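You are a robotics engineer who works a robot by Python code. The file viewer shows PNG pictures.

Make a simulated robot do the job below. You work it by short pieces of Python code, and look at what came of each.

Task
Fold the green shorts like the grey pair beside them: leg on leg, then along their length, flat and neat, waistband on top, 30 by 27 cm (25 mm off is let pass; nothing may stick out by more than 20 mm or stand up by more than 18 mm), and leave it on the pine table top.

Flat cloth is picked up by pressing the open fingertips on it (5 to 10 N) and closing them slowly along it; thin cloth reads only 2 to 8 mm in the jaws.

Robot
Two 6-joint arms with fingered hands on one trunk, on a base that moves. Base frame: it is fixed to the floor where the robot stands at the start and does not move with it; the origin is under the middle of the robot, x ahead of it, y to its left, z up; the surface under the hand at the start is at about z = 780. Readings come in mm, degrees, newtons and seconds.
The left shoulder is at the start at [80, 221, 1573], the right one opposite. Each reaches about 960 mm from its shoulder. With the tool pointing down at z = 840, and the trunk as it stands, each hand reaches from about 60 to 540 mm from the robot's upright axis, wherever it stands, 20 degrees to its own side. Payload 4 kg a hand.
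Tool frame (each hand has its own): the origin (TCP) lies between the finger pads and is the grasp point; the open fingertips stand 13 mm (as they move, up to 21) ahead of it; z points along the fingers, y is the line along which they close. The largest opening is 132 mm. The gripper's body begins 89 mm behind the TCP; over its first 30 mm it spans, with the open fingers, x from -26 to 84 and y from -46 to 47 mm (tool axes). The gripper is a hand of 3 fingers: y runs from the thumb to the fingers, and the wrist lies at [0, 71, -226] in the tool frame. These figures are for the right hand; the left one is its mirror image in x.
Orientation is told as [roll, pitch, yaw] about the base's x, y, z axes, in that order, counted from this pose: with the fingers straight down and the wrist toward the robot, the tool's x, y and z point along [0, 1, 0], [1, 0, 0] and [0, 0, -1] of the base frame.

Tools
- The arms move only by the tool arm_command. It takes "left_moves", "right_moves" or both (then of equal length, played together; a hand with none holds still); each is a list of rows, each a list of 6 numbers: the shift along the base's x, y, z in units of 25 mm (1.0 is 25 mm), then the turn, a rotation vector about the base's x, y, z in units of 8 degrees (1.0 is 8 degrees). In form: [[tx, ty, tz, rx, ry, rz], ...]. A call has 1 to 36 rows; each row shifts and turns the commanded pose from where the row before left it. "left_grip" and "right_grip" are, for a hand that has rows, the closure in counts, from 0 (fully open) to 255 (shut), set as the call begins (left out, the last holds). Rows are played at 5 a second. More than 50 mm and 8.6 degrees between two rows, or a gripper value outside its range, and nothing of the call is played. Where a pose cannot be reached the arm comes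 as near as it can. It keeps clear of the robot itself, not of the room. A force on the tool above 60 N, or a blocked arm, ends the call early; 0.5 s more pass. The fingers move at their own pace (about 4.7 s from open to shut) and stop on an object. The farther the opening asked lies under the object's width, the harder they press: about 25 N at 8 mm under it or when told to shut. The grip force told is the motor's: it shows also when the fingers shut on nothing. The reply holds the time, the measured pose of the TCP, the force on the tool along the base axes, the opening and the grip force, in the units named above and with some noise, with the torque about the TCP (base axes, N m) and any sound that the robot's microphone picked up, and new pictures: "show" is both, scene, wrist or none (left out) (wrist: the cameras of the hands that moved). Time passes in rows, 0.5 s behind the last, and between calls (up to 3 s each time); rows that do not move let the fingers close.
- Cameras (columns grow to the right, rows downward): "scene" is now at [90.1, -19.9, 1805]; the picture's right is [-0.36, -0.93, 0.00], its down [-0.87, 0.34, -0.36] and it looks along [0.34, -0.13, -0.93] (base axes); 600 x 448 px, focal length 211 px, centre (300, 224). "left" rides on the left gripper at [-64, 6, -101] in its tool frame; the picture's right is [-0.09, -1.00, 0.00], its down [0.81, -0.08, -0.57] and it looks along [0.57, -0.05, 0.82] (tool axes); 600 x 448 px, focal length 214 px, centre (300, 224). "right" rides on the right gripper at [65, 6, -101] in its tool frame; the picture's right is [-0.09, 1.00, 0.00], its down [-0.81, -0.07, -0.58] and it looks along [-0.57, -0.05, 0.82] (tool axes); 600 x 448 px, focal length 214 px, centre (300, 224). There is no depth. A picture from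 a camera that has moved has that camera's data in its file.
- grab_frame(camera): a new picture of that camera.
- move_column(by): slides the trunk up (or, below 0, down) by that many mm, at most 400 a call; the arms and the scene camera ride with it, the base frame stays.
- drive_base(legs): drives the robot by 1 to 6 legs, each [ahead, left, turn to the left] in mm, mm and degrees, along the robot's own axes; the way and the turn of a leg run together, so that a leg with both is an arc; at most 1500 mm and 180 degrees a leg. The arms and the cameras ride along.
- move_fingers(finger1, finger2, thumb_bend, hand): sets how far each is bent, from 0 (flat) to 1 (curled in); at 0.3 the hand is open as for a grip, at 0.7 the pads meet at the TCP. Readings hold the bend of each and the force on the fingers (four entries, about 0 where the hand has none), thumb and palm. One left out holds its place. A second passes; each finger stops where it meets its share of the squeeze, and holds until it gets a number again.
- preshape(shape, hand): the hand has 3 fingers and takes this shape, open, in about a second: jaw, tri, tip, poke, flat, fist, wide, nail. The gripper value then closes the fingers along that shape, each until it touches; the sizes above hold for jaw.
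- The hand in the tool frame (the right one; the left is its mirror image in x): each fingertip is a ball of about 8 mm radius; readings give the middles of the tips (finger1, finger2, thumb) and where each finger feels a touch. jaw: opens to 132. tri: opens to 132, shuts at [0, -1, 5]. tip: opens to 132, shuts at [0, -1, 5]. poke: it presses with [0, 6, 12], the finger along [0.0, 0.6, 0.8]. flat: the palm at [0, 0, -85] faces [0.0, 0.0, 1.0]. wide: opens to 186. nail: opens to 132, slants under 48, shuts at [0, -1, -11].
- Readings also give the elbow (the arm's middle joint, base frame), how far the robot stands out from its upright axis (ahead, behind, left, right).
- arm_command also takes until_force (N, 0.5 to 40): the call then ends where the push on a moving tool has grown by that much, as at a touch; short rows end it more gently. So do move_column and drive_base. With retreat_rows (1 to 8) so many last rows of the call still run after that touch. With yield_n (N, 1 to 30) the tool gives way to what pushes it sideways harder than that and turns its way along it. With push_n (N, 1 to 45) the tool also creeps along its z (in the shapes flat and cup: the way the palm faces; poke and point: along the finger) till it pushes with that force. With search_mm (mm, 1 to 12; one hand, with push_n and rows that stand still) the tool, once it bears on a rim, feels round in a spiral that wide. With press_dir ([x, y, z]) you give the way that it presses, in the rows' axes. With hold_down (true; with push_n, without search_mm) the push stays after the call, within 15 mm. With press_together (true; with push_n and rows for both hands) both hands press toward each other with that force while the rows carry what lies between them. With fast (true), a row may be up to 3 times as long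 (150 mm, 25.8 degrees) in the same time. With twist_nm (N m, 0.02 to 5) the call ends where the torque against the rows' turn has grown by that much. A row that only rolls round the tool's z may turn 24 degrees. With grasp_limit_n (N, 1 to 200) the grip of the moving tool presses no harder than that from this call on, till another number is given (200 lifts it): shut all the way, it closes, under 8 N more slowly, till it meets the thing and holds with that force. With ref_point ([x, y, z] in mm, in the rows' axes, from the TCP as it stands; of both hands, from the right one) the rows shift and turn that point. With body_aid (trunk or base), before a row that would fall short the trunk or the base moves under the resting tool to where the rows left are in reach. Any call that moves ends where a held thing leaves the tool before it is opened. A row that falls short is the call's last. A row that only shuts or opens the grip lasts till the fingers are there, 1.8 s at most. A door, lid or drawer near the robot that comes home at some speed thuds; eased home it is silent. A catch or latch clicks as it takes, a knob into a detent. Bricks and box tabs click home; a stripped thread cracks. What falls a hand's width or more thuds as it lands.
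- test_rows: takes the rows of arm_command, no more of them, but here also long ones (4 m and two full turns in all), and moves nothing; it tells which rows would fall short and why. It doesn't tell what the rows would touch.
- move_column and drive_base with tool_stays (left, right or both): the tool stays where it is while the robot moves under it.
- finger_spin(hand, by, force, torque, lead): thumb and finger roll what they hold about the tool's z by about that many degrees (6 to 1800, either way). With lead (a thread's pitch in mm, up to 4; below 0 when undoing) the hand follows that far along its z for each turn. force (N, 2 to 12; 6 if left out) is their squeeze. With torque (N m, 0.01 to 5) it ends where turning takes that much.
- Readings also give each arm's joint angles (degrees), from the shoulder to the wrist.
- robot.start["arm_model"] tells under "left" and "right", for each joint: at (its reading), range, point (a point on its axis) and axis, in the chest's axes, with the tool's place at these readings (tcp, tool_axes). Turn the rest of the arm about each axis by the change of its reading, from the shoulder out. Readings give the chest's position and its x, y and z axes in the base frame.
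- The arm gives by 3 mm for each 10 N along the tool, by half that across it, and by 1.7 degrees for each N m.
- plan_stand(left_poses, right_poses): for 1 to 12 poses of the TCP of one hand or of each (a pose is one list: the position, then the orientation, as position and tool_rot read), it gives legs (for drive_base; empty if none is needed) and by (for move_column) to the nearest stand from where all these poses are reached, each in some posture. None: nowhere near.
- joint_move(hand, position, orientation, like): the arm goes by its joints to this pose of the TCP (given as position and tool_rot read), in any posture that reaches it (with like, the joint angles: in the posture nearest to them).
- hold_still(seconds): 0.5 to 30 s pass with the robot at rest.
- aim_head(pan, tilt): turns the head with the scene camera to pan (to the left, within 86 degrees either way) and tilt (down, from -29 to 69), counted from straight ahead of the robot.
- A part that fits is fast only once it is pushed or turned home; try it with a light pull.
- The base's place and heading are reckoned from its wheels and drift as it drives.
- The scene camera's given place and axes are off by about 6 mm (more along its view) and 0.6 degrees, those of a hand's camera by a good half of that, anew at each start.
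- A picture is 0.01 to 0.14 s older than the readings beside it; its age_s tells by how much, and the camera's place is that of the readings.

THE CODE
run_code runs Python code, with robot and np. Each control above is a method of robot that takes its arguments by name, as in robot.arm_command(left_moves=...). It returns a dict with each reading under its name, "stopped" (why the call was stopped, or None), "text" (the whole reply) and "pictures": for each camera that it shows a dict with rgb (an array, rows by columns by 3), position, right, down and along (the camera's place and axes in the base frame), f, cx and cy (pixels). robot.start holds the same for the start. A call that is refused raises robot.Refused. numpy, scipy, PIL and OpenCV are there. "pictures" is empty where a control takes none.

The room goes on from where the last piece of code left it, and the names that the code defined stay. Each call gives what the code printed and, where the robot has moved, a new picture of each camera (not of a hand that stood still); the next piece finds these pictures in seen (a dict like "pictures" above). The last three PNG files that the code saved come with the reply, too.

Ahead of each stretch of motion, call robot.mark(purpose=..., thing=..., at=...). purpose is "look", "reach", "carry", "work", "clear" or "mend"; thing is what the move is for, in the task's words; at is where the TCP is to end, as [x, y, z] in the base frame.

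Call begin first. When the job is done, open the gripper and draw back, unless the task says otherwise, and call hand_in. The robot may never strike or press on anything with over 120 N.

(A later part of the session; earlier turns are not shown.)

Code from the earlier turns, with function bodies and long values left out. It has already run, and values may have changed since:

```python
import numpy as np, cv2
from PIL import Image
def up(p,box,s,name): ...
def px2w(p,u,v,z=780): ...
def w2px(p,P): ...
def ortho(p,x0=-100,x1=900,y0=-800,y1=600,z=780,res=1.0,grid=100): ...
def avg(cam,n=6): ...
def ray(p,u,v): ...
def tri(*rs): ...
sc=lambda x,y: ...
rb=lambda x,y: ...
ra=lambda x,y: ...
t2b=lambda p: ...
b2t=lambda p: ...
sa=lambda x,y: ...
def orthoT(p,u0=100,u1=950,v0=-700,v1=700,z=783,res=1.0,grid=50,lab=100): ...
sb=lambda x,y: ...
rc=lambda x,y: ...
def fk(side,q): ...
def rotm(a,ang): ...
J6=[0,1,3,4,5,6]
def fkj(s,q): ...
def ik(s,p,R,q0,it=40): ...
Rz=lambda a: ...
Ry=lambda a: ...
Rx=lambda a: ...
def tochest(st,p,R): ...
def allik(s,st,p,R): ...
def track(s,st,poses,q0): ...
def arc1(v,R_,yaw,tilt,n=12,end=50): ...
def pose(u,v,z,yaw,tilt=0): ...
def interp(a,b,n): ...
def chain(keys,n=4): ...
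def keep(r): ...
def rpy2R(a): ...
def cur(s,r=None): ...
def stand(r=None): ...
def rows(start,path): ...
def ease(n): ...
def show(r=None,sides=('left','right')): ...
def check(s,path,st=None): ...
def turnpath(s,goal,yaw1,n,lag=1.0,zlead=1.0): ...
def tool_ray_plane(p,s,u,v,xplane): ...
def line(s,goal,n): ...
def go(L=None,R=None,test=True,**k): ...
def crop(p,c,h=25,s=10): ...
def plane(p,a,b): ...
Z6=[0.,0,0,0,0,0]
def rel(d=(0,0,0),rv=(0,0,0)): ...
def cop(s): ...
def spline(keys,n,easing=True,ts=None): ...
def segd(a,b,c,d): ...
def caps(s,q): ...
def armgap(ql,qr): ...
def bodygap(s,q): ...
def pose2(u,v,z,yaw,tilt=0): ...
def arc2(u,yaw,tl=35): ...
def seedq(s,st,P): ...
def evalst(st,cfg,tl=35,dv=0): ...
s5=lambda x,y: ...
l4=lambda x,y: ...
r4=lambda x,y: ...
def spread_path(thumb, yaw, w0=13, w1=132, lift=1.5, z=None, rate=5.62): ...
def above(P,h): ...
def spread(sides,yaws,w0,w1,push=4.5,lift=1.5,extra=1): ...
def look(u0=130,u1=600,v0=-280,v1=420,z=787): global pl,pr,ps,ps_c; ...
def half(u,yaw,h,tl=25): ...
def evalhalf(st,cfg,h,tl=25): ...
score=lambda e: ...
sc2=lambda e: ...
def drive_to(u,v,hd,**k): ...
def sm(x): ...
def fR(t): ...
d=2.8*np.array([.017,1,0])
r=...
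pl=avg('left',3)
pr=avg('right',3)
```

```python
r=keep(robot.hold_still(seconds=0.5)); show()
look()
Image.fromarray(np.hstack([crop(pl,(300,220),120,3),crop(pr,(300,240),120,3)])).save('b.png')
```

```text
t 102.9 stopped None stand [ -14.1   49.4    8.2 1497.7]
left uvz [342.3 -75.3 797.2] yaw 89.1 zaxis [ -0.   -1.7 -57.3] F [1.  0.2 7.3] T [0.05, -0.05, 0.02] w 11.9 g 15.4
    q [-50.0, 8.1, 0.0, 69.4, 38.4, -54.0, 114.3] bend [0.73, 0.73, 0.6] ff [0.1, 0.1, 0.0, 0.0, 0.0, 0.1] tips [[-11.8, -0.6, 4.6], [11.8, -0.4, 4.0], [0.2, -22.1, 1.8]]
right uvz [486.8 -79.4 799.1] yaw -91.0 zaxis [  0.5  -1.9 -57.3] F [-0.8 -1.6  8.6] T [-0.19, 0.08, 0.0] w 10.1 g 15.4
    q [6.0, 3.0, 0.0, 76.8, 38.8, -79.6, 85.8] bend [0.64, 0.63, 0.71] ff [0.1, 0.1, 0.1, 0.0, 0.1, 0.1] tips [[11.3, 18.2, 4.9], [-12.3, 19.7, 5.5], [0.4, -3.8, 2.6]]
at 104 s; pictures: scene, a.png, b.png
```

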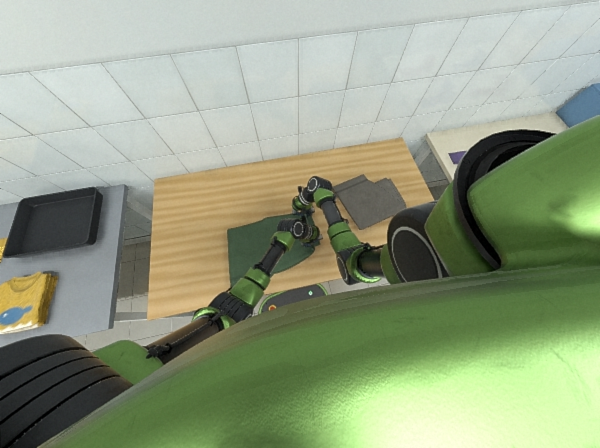

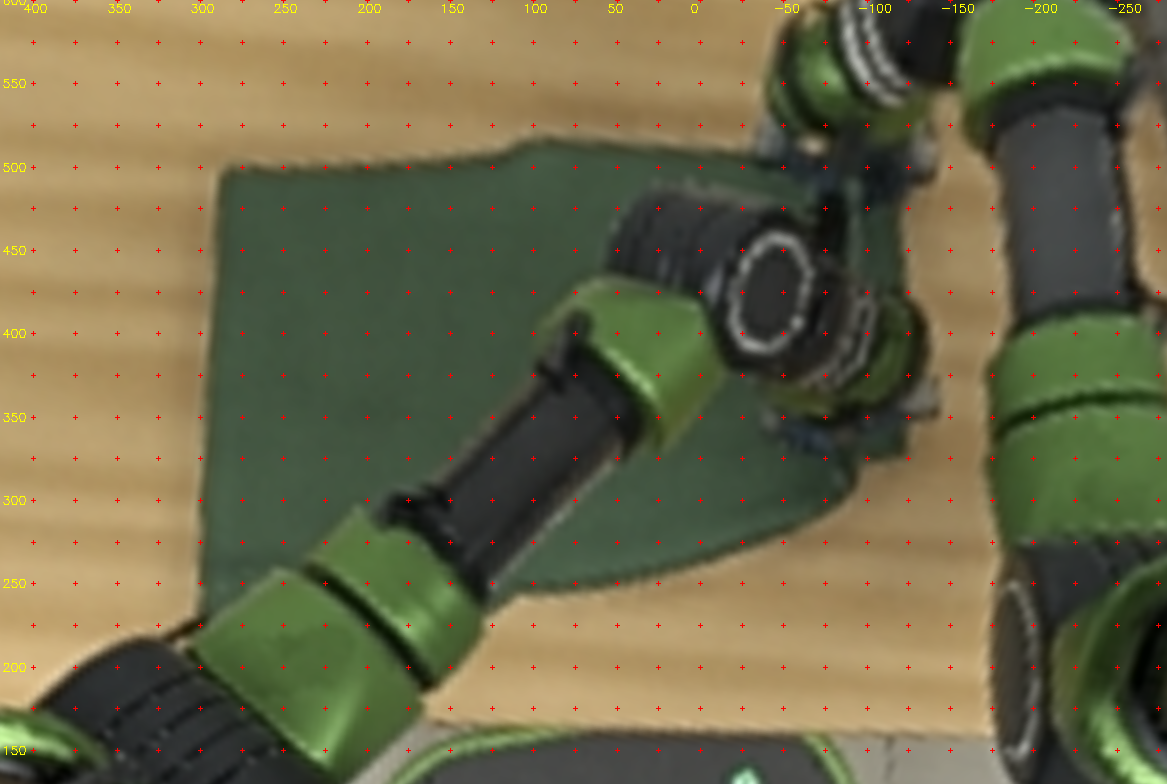

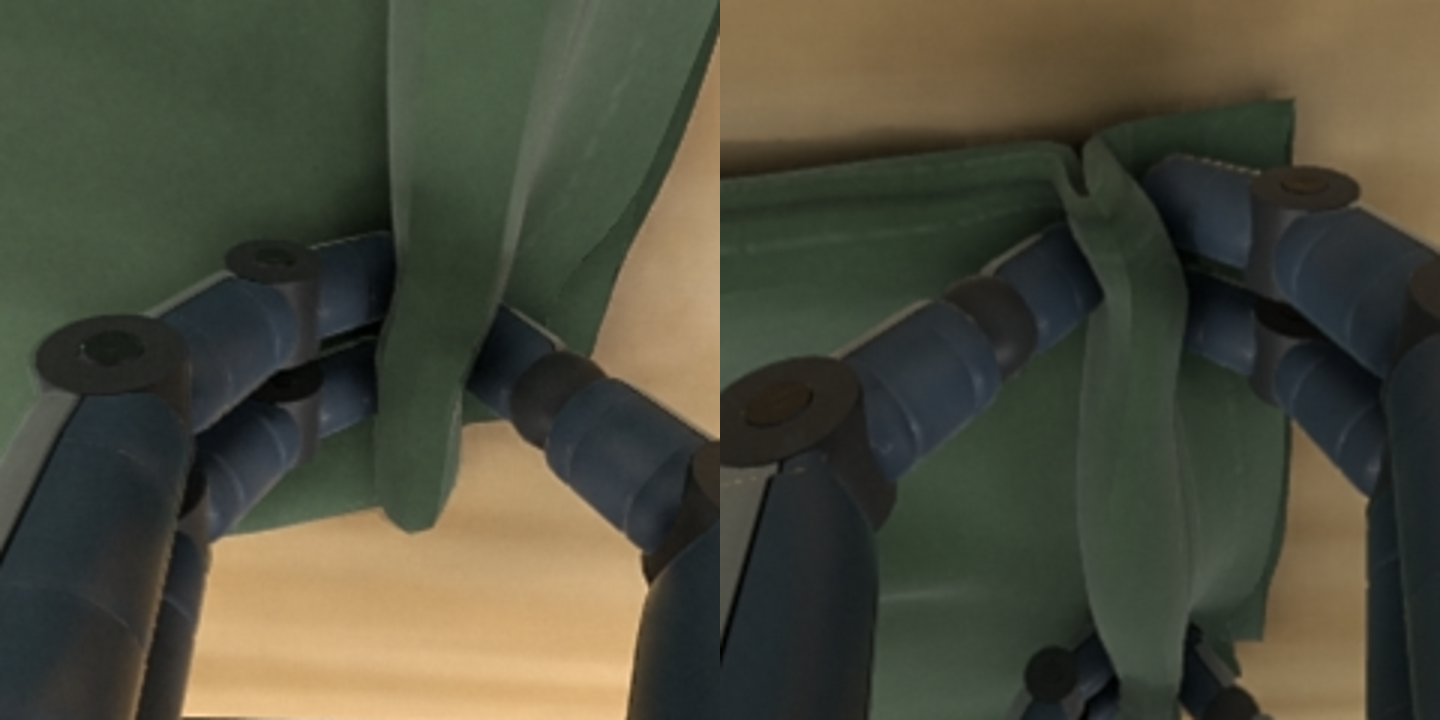

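```python
PT={'left':np.array([0,-11,3.]),'right':np.array([0,7.5,4.])}; YW={'left':89,'right':-91}
def pp(s,u,v,z,tilt):
    R=pose2(0,0,0,YW[s],tilt)[1]; return (np.array([u,v,z],float)-R@PT[s],R)
def pinch(s): p,R=cur(s); return p+R@PT[s]
print(pinch('left'),pinch('right'))
robot.mark(purpose='work',thing='green shorts: fold the waist end over onto the legs',at=t2b([352,292,812]).tolist())
L=spline([cur('left'),pp('left',342.5,-79,822,2),pp('left',343,-60,853,3)],7)
R=spline([cur('right'),pp('right',487,-80,822,2),pp('right',487.5,-62,852,3)],7)
r=go(L,R)
```

```text
[342.1 -86.3 794.5] [486.7 -87.  795.4]
t 105.9 stopped None stand [ -12.5   49.4    8.2 1497.6]
left uvz [342.6 -48.1 852.2] yaw 89.1 zaxis [ -0.3  -2.4 -57.2] F [ 0.4 -0.5 -0.4] T [0.06, -0.09, 0.01] w 9.9 g 15.0
    q [-46.7, 2.9, 0.0, 85.1, 36.5, -64.2, 118.6] bend [0.73, 0.74, 0.6] ff [0.0, 0.1, 0.0, 0.1, 0.0, 0.0] tips [[-11.8, -0.6, 4.6], [11.6, -1.7, 3.9], [0.2, -22.1, 1.8]]
right uvz [486.9 -54.5 852.3] yaw -91.1 zaxis [ -0.4  -2.8 -57.2] F [-0.8 -0.1 -0.8] T [-0.02, -0.01, 0.0] w 9.2 g 15.3
    q [1.8, 1.9, 0.0, 87.4, 37.0, -85.1, 95.6] bend [0.64, 0.63, 0.72] ff [0.0, 0.0, 0.0, 0.0, 0.1, 0.0] tips [[12.5, 16.1, 4.9], [-11.1, 19.3, 5.0], [-0.1, -4.3, 2.1]]
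at 106 s; pictures: scene, right, left
```

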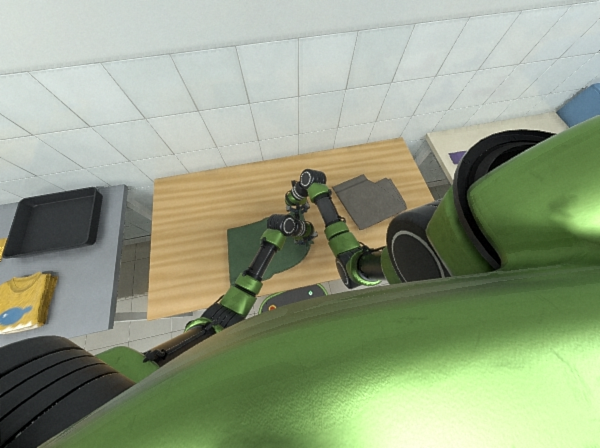

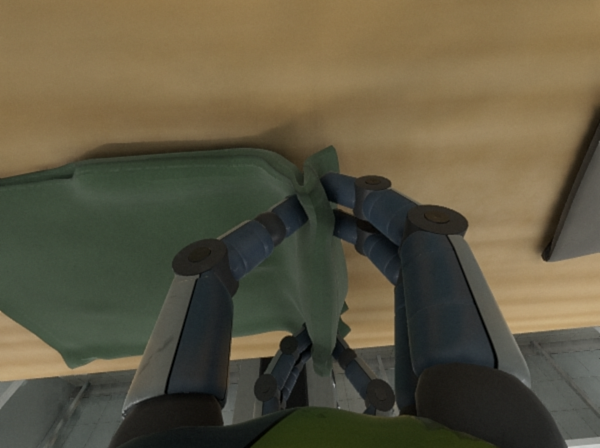

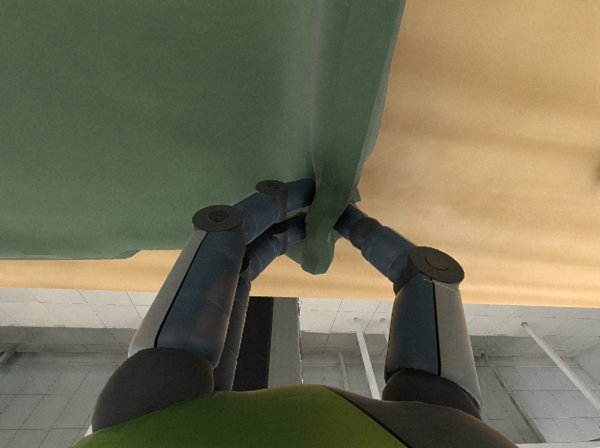

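```python
L=spline([cur('left'),pp('left',344,-25,902,5),pp('left',345.5,25,946,8)],9)
R=spline([cur('right'),pp('right',488.5,-30,900,5),pp('right',490,19,943,8)],9)
qa=check('left',L); qb=check('right',R); print(min(armgap(x,y) for x,y in zip(qa,qb)))
st=stand(); st2=(st[0]+3.5,st[1]+140,st[2],st[3]); Q={}
for s,du,dv in (('left',0,0),('right',144.5,-7)):
    K=[pp(s,349+du,165+dv,946,8),pp(s,350+du,215+dv,902,12),pp(s,351+du,255+dv,852,16),pp(s,352+du,288+dv,806,18),pp(s,352+du,290+dv,802,0),pp(s,355+du,420+dv,802,0),pp(s,355+du,430+dv,880,0)]
    Q[s],e=track(s,st2,chain(K,2),{'left':qa,'right':qb}[s][-1]); print(s,e.round(),[round(bodygap(s,q)) for q in Q[s]]); print(Q[s][::2][:,J6].T)
print([round(armgap(x,y)) for x,y in zip(Q['left'],Q['right'])])
r=go(L,R)
```

```text
left err 0.0 at [] min [-45.7  -5.3  86.7  37.1 -82.3 115.1] max [-32.2   2.4 108.1  43.7 -65.6 118.3] step 3.3
right err 0.0 at [] min [-12.3   2.4  87.9  29.5 -91.3  97.1] max [  0.9   6.5  97.9  36.6 -85.5 115.7] step 2.8
22.638508171910573
left [0. 0. 0. 0. 0. 0. 0. 0. 0. 0. 0. 0. 0.] [208, 208, 206, 204, 203, 204, 208, 205, 206, 204, 208, 204, 203]
[[ -32.2  -21.6  -12.1   -4.9  -16.5    6.4    8.1]
 [  -5.3   -8.6   -8.6   -6.2   -7.4   -5.8   -7.2]
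 [ 108.1  102.6   92.6   81.4   88.2   86.7  101.2]
 [  43.7   50.9   56.4   58.1   40.7   38.3   39.3]
 [ -82.3  -82.7  -84.2  -85.7  -78.5  -93.  -104.3]
 [ 115.1  100.9   86.6   75.1   89.8   72.3   79.3]]
right [0. 0. 0. 0. 0. 0. 0. 0. 0. 0. 0. 0. 0.] [226, 225, 225, 225, 226, 227, 228, 228, 229, 230, 235, 228, 225]
[[-12.2 -20.1 -26.  -29.9 -22.8 -34.5 -35.2]
 [  6.6  10.4  16.1  23.5  16.   38.1  29.3]
 [ 98.3  86.3  70.3  51.2  60.3  23.5  53.3]
 [ 29.5  24.3  20.2  19.1  39.4  45.1  33.2]
 [-91.8 -82.9 -73.  -61.8 -59.3 -41.1 -57.2]
 [115.8 119.2 121.5 121.8 106.6 104.2 122.5]]
[23, 23, 23, 23, 23, 23, 23, 23, 23, 23, 23, 23, 23]
t 109.0 stopped None stand [ -12.5   50.1    8.2 1497.6]
left uvz [345.6  37.  947.4] yaw 88.8 zaxis [  0.   -8.1 -56.7] F [ 0.1 -0.4 -0.6] T [0.04, -0.16, 0.05] w 9.9 g 15.1
    q [-32.5, -5.7, 0.0, 108.8, 43.5, -82.1, 115.2] bend [0.73, 0.74, 0.6] ff [0.0, 0.1, 0.0, 0.0, 0.0, 0.0] tips [[-11.8, -0.6, 4.6], [11.6, -1.7, 3.9], [0.2, -22.1, 1.8]]
right uvz [490.1  27.9 945.7] yaw -91.1 zaxis [  0.2  -7.6 -56.8] F [-1.4 -0.2 -1. ] T [0.01, -0.06, -0.01] w 9.2 g 14.9
    q [-12.2, 5.9, 0.0, 99.0, 29.8, -91.3, 115.6] bend [0.64, 0.63, 0.72] ff [0.1, 0.0, 0.1, 0.0, 0.0, 0.0] tips [[12.4, 17.6, 4.9], [-11.1, 19.3, 5.0], [-0.1, -4.3, 2.1]]
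at 109 s; pictures: scene, right, left
```

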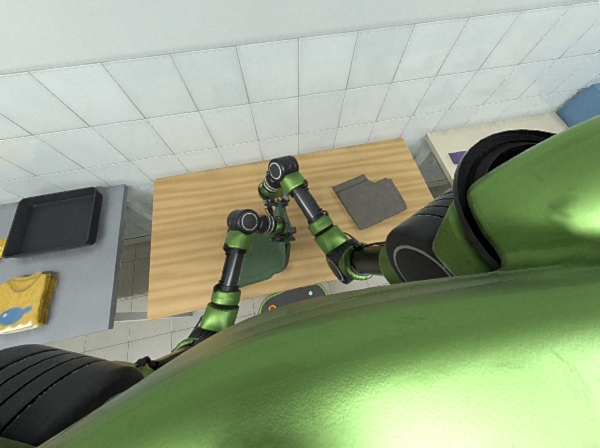

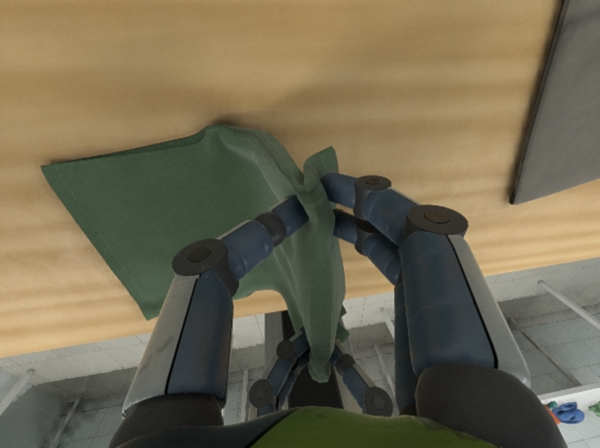

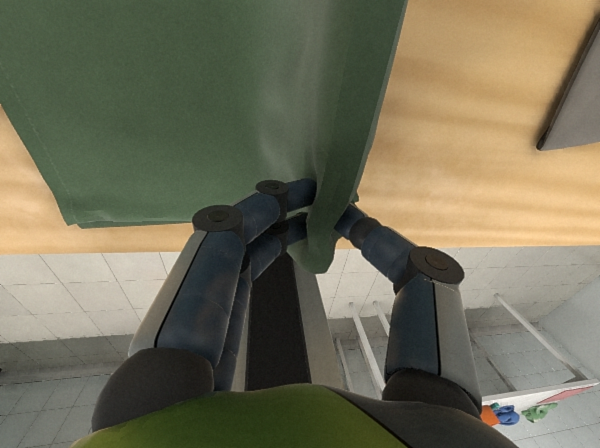

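```python
print('hem inner',b2t(px2w(seen['right'],41,166,786)).round(),'hem outer R',b2t(px2w(seen['right'],147,319,790)).round(),'L',b2t(px2w(seen['left'],67,223,790)).round(),b2t(px2w(seen['left'],80,228,783)).round(),'hem mid L',b2t(px2w(seen['left'],0,103,786)).round())
d=Rz(-stand()[2])@np.array([5,140,0.])
r=keep(robot.drive_base(legs=[[float(d[0]),float(d[1]),0]])); show()
look()
```

```text
hem inner [505. 288. 786.] hem outer R [227. 315. 790.] L [237. 301. 790.] [224. 297. 783.] hem mid L [368. 295. 786.]
t 110.9 stopped None stand [  -7.8  192.5    8.2 1497.6]
left uvz [350.5 177.3 947.4] yaw 88.9 zaxis [ -0.1  -8.6 -56.7] F [ 0.5 -0.6 -0.6] T [0.08, -0.1, 0.03] w 9.9 g 15.2
    q [-32.5, -5.6, 0.0, 108.6, 43.9, -81.9, 115.1] bend [0.73, 0.74, 0.6] ff [0.0, 0.0, 0.1, 0.1, 0.0, 0.1] tips [[-11.8, -0.6, 4.6], [11.6, -1.7, 3.9], [0.2, -22.1, 1.8]]
right uvz [495.1 169.  945.6] yaw -91.1 zaxis [ -0.   -8.1 -56.7] F [-1.6 -0.5 -0.2] T [0.03, -0.13, 0.01] w 9.2 g 15.0
    q [-12.3, 6.1, 0.0, 98.7, 29.4, -91.5, 115.8] bend [0.64, 0.63, 0.72] ff [0.0, 0.0, 0.1, 0.0, 0.0, 0.0] tips [[11.6, 18.4, 6.0], [-11.1, 19.3, 5.0], [-0.1, -4.3, 2.1]]
at 111 s; pictures: scene, right, left, a.png
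```

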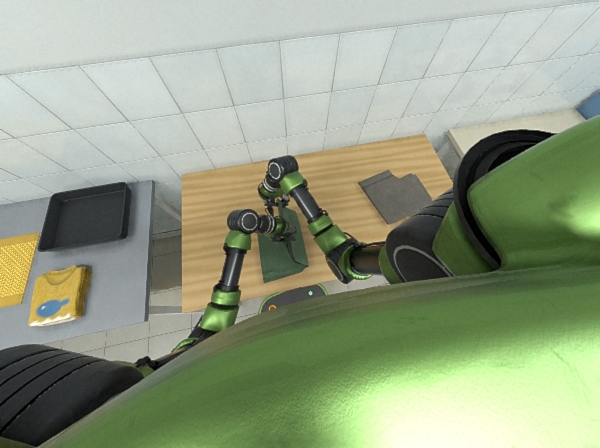

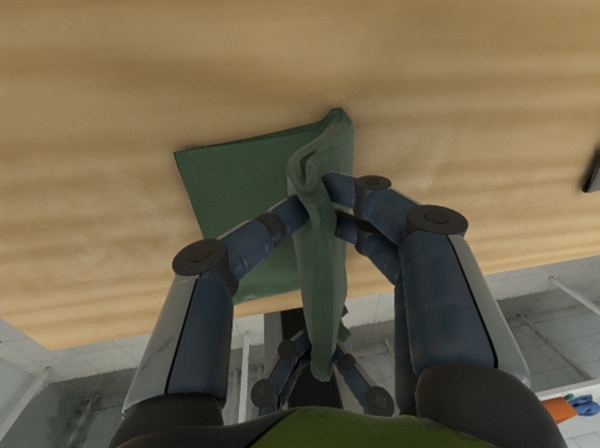

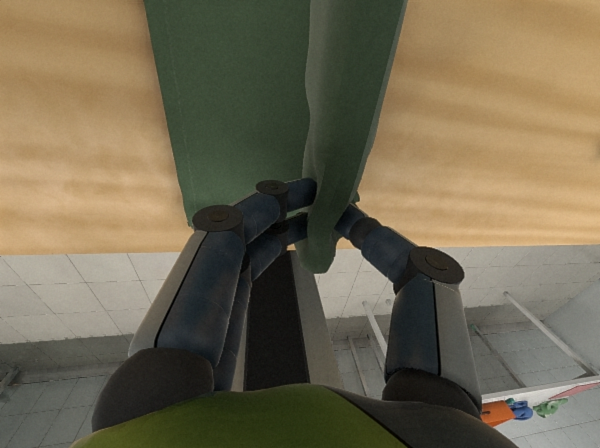

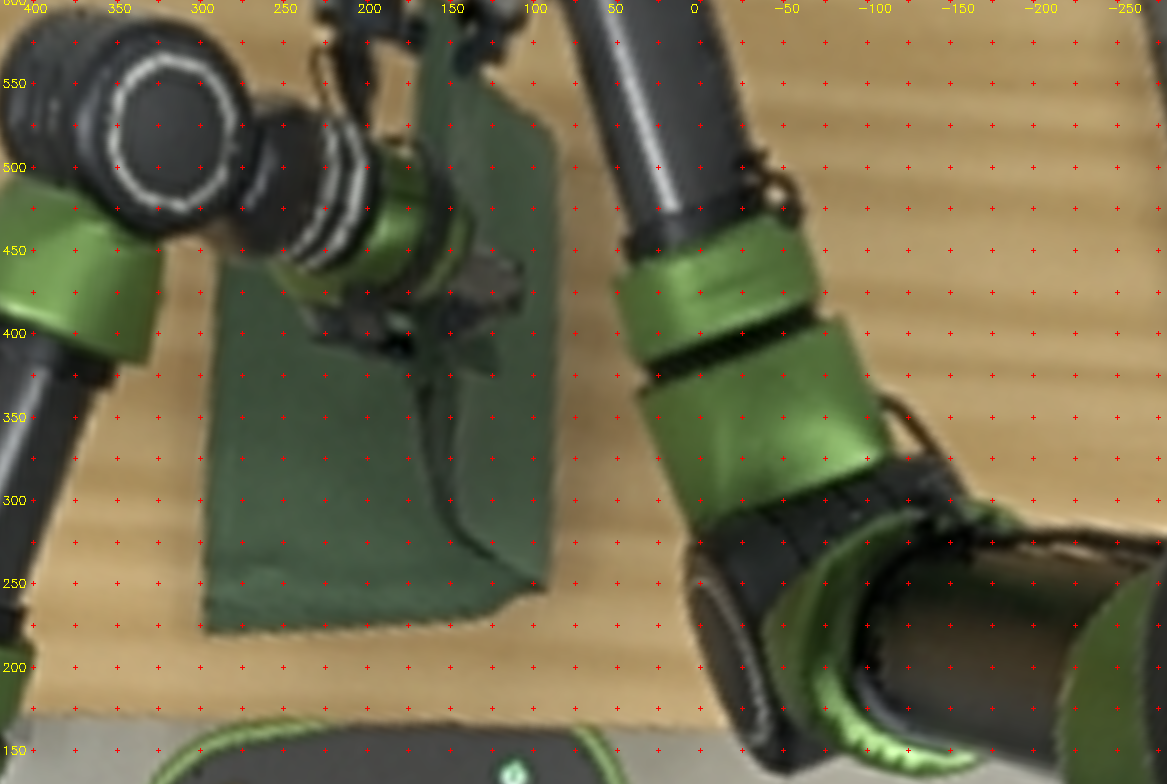

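```python
L=spline([cur('left'),pp('left',351,212,906,11),pp('left',351.5,250,860,14),pp('left',352,278,820,16)],12)
R=spline([cur('right'),pp('right',495.5,205,904,11),pp('right',496,243,858,14),pp('right',496.5,270,820,16)],12)
r=go(L,R)
look(130,600,-100,500)
```

```text
t 114.3 stopped None stand [  -8.1  190.3    8.1 1497.6]
left uvz [351.9 288.2 819.7] yaw 88.7 zaxis [  0.2 -15.6 -55.1] F [-0.1 -0.9  0. ] T [0.04, -0.17, 0.07] w 9.9 g 15.0
    q [-8.5, -8.0, 0.0, 87.0, 56.3, -84.0, 79.9] bend [0.73, 0.74, 0.6] ff [0.1, 0.1, 0.0, 0.0, 0.0, 0.0] tips [[-12.8, -0.6, 3.2], [11.6, -1.7, 3.9], [0.2, -22.1, 1.8]]
right uvz [495.8 276.6 821.8] yaw -91.4 zaxis [  0.1 -15.8 -55.1] F [-1.1 -0.8  0.5] T [0.04, -0.04, 0.01] w 9.2 g 15.0
    q [-28.2, 18.7, 0.0, 61.6, 20.3, -66.0, 121.4] bend [0.64, 0.63, 0.72] ff [0.0, 0.1, 0.0, 0.0, 0.0, 0.0] tips [[11.6, 18.4, 6.0], [-11.1, 19.3, 5.0], [-0.1, -4.3, 2.1]]
at 114 s; pictures: scene, right, left, a.png
```

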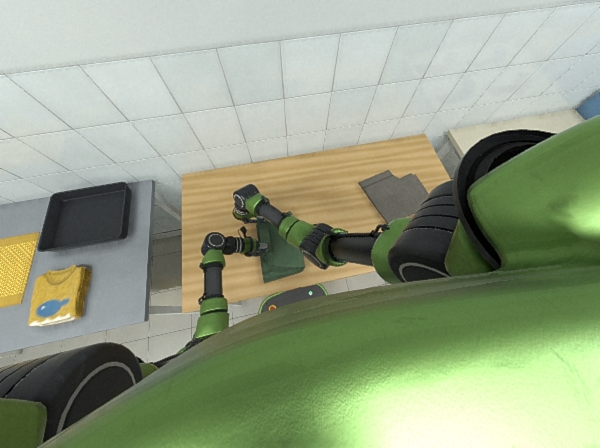

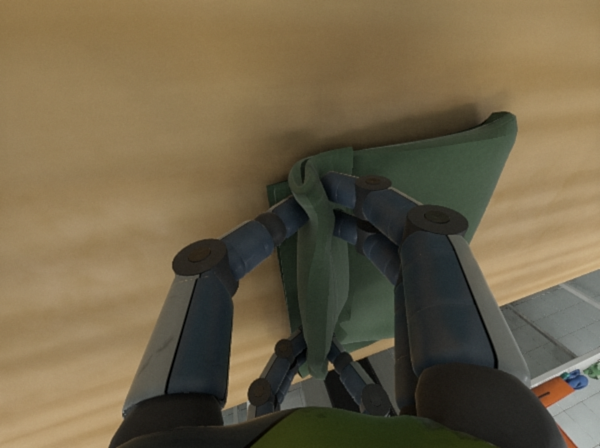

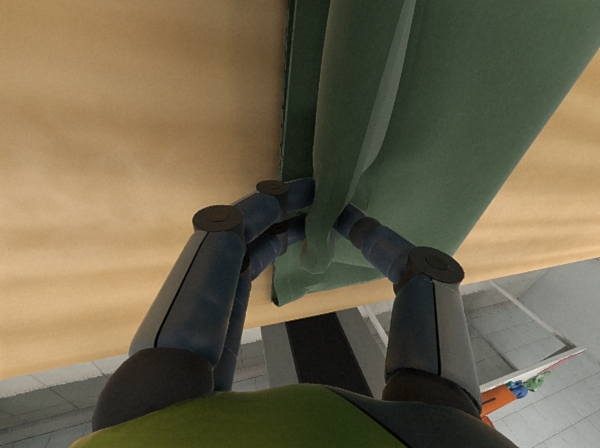

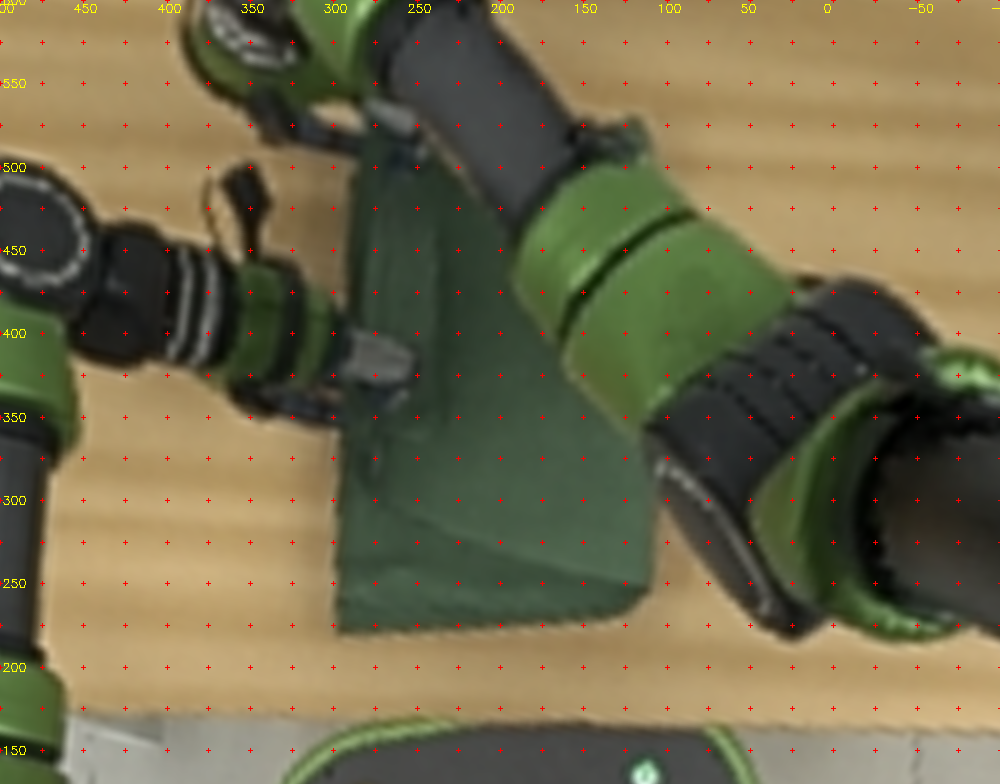

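```python
a=orthoT(pl,200,560,60,360,z=792,res=0.45,grid=25,lab=50); b=orthoT(pr,200,560,60,360,z=792,res=0.45,grid=25,lab=50)
Image.fromarray(np.hstack([a,b])).save('a.png')
up(pr,(250,90,530,260),5,'b.png'); up(pl,(250,180,480,330),5,'c.png')
print(b2t(pr['position']).round(),b2t(pl['position']).round())
```

```text
[560. 297. 921.] [416. 321. 915.]
at 114 s; pictures: a.png, b.png, c.png
```

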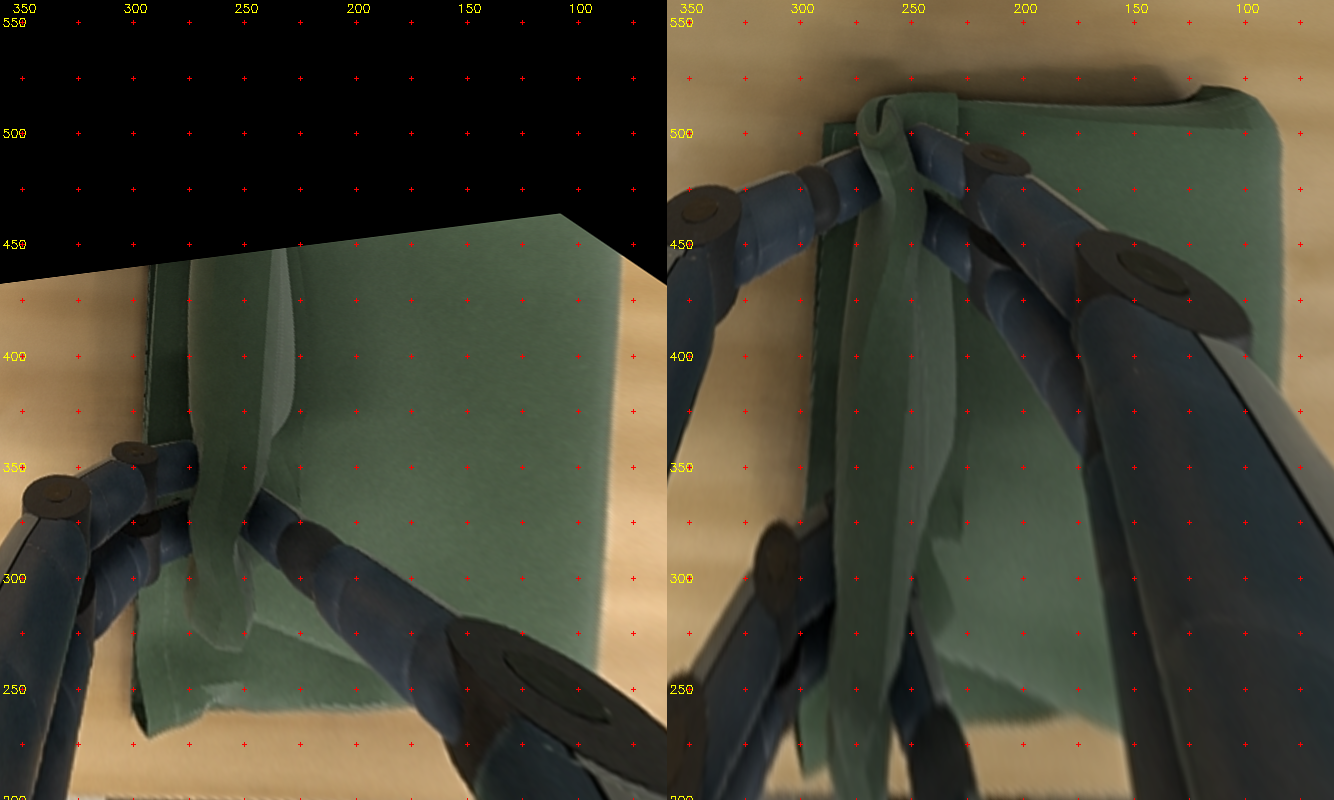

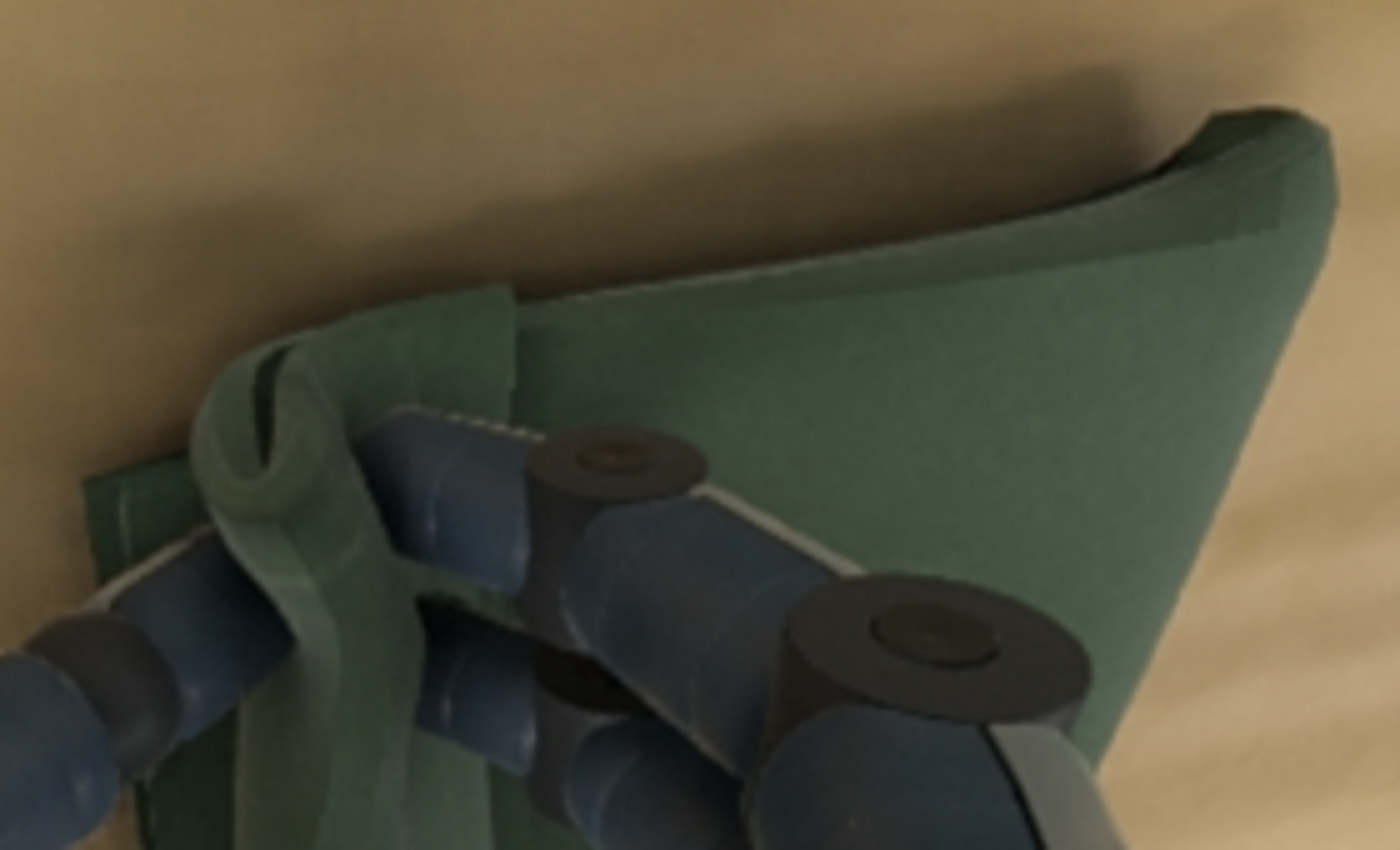

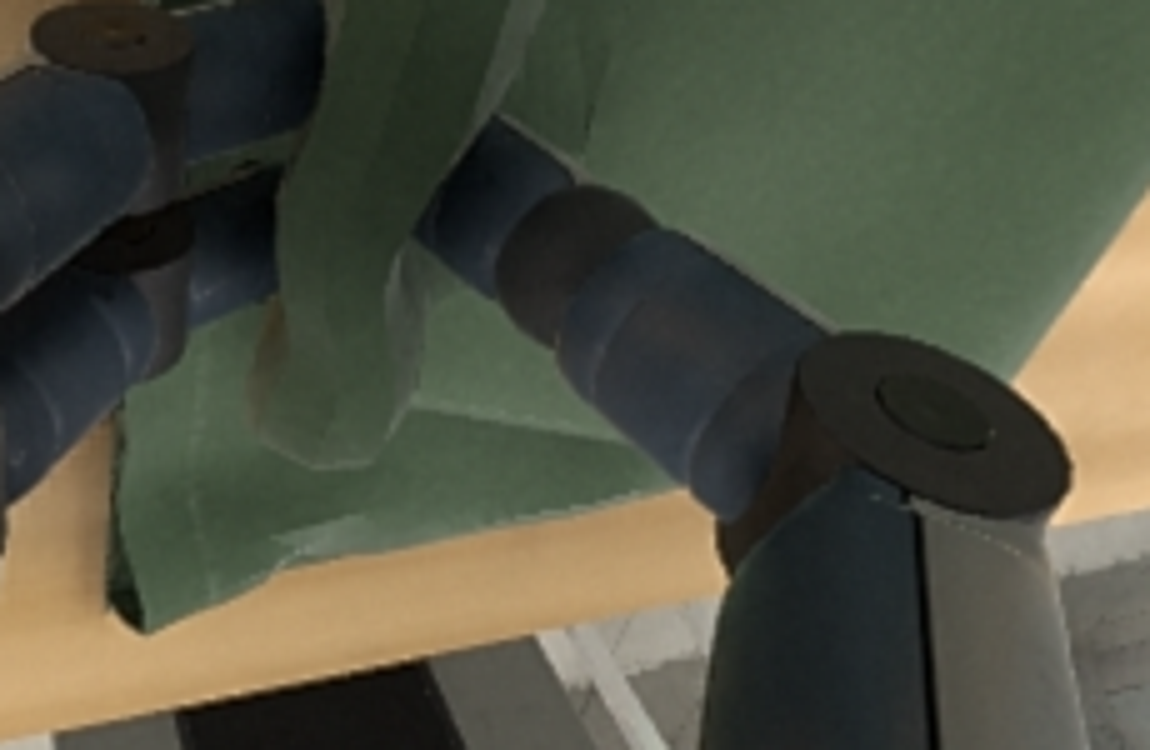

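```python
robot.mark(purpose='work',thing='green shorts: let go and turn the waistband out flat',at=t2b([352,400,808]).tolist())
L=line('left',pp('left',353,281,816,15),3); R=line('right',pp('right',497.5,274,817,15),3)
r=go(L,R)
r=keep(robot.arm_command(left_moves=[Z6]*2,right_moves=[Z6]*2,left_grip=50,right_grip=50)); show()
look(130,600,-100,500)
```

```text
t 115.5 stopped None stand [  -8.2  190.3    8.1 1497.6]
left uvz [353.6 292.2 816.7] yaw 88.8 zaxis [ -0.2 -15.1 -55.3] F [ 0.  -1.   0.6] T [0.1, -0.18, 0.08] w 9.9 g 15.1
    q [-8.2, -7.5, 0.0, 86.2, 55.6, -84.3, 79.9] bend [0.73, 0.74, 0.6] ff [0.0, 0.1, 0.0, 0.1, 0.0, 0.1] tips [[-12.8, -0.6, 3.2], [11.6, -1.7, 3.9], [0.2, -22.1, 1.8]]
right uvz [497.9 281.7 819.2] yaw -90.9 zaxis [ -0.  -14.9 -55.3] F [-1.8 -1.   0.4] T [0.01, -0.05, -0.02] w 9.2 g 14.5
    q [-28.0, 19.5, 0.0, 59.9, 21.6, -65.1, 120.2] bend [0.64, 0.63, 0.72] ff [0.0, 0.0, 0.0, 0.0, 0.0, 0.0] tips [[11.6, 18.4, 6.0], [-11.1, 19.3, 5.0], [-0.1, -4.3, 2.1]]
t 116.7 stopped None stand [  -8.1  190.6    8.1 1497.6]
left uvz [353.1 292.  816.1] yaw 88.9 zaxis [ -0.2 -15.1 -55.3] F [-0.8 -0.8  0.6] T [0.1, -0.2, 0.07] w 105.6 g 0.1
    q [-8.3, -7.5, 0.0, 86.1, 55.6, -84.2, 79.9] bend [0.38, 0.38, 0.38] ff [0.1, 0.1, 0.1, 0.0, 0.0, 0.0] tips [[-12.2, 61.1, 4.5], [12.4, 60.6, 5.0], [0.3, -61.6, 3.7]]
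right uvz [497.8 282.5 818.6] yaw -90.8 zaxis [  0.  -14.8 -55.3] F [-0.2 -0.6  0.4] T [0.07, -0.06, 0.03] w 104.9 g 0.0
    q [-28.1, 19.5, 0.0, 59.7, 21.7, -65.0, 120.1] bend [0.38, 0.38, 0.38] ff [0.1, 0.0, 0.1, 0.0, 0.1, 0.1] tips [[12.1, 61.2, 5.0], [-12.6, 61.3, 5.1], [0.4, -61.7, 3.9]]
at 117 s; pictures: scene, right, left, a.png
```

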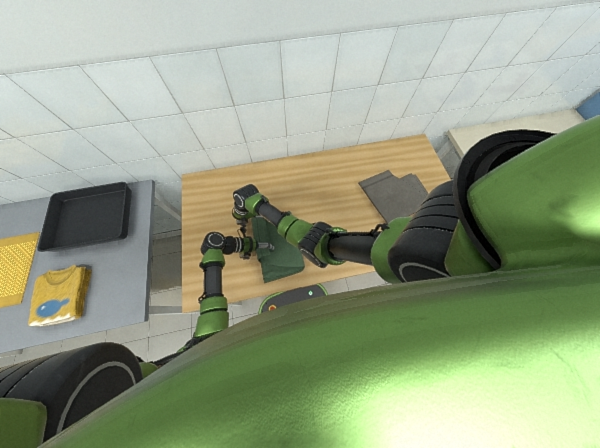

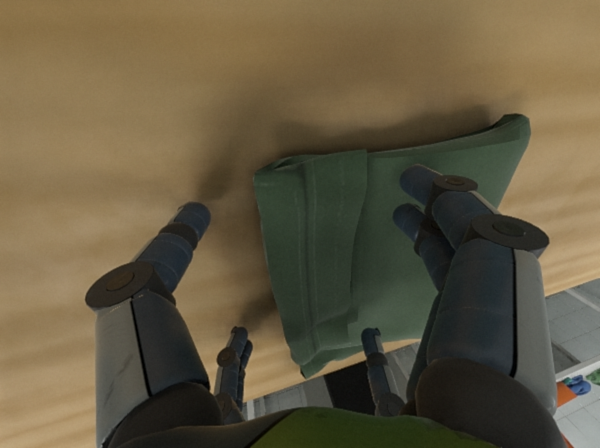

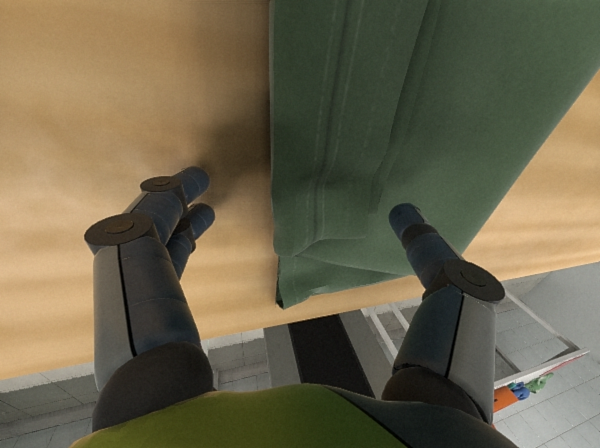

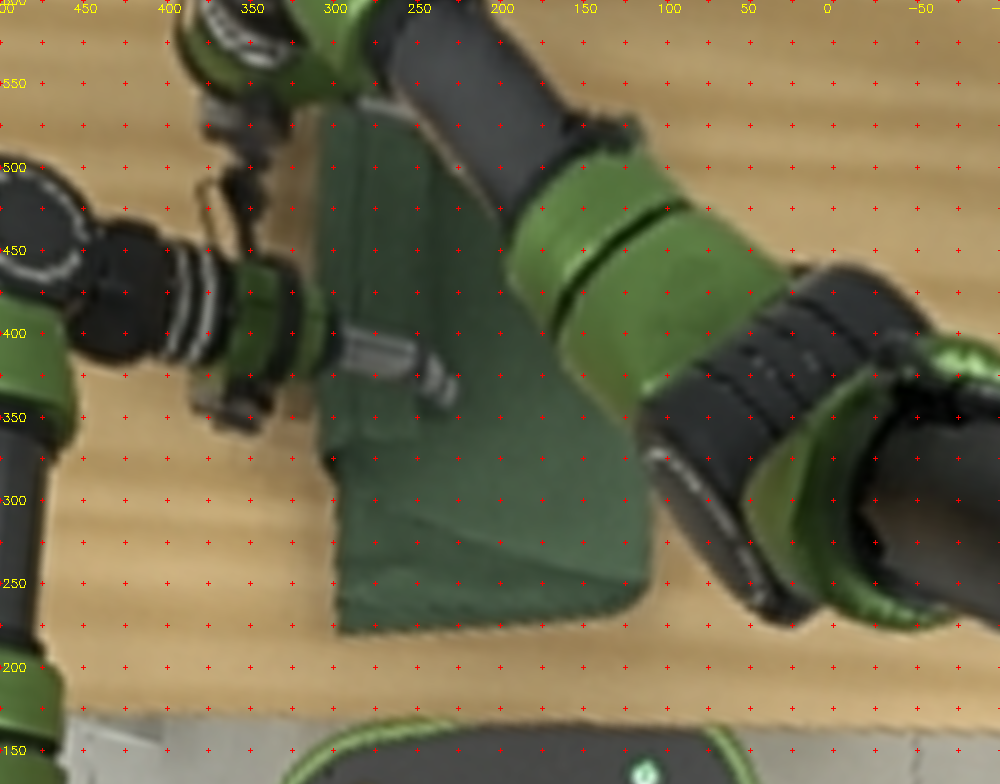

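```python
a=orthoT(pl,200,560,80,380,z=800,res=0.45,grid=25,lab=50); b=orthoT(pr,200,560,80,380,z=800,res=0.45,grid=25,lab=50)
Image.fromarray(np.hstack([a,b])).save('a.png')
up(pr,(230,120,450,390),4,'b.png'); up(pl,(250,120,480,330),5,'c.png')
```

```text
at 117 s; pictures: a.png, b.png, c.png
```

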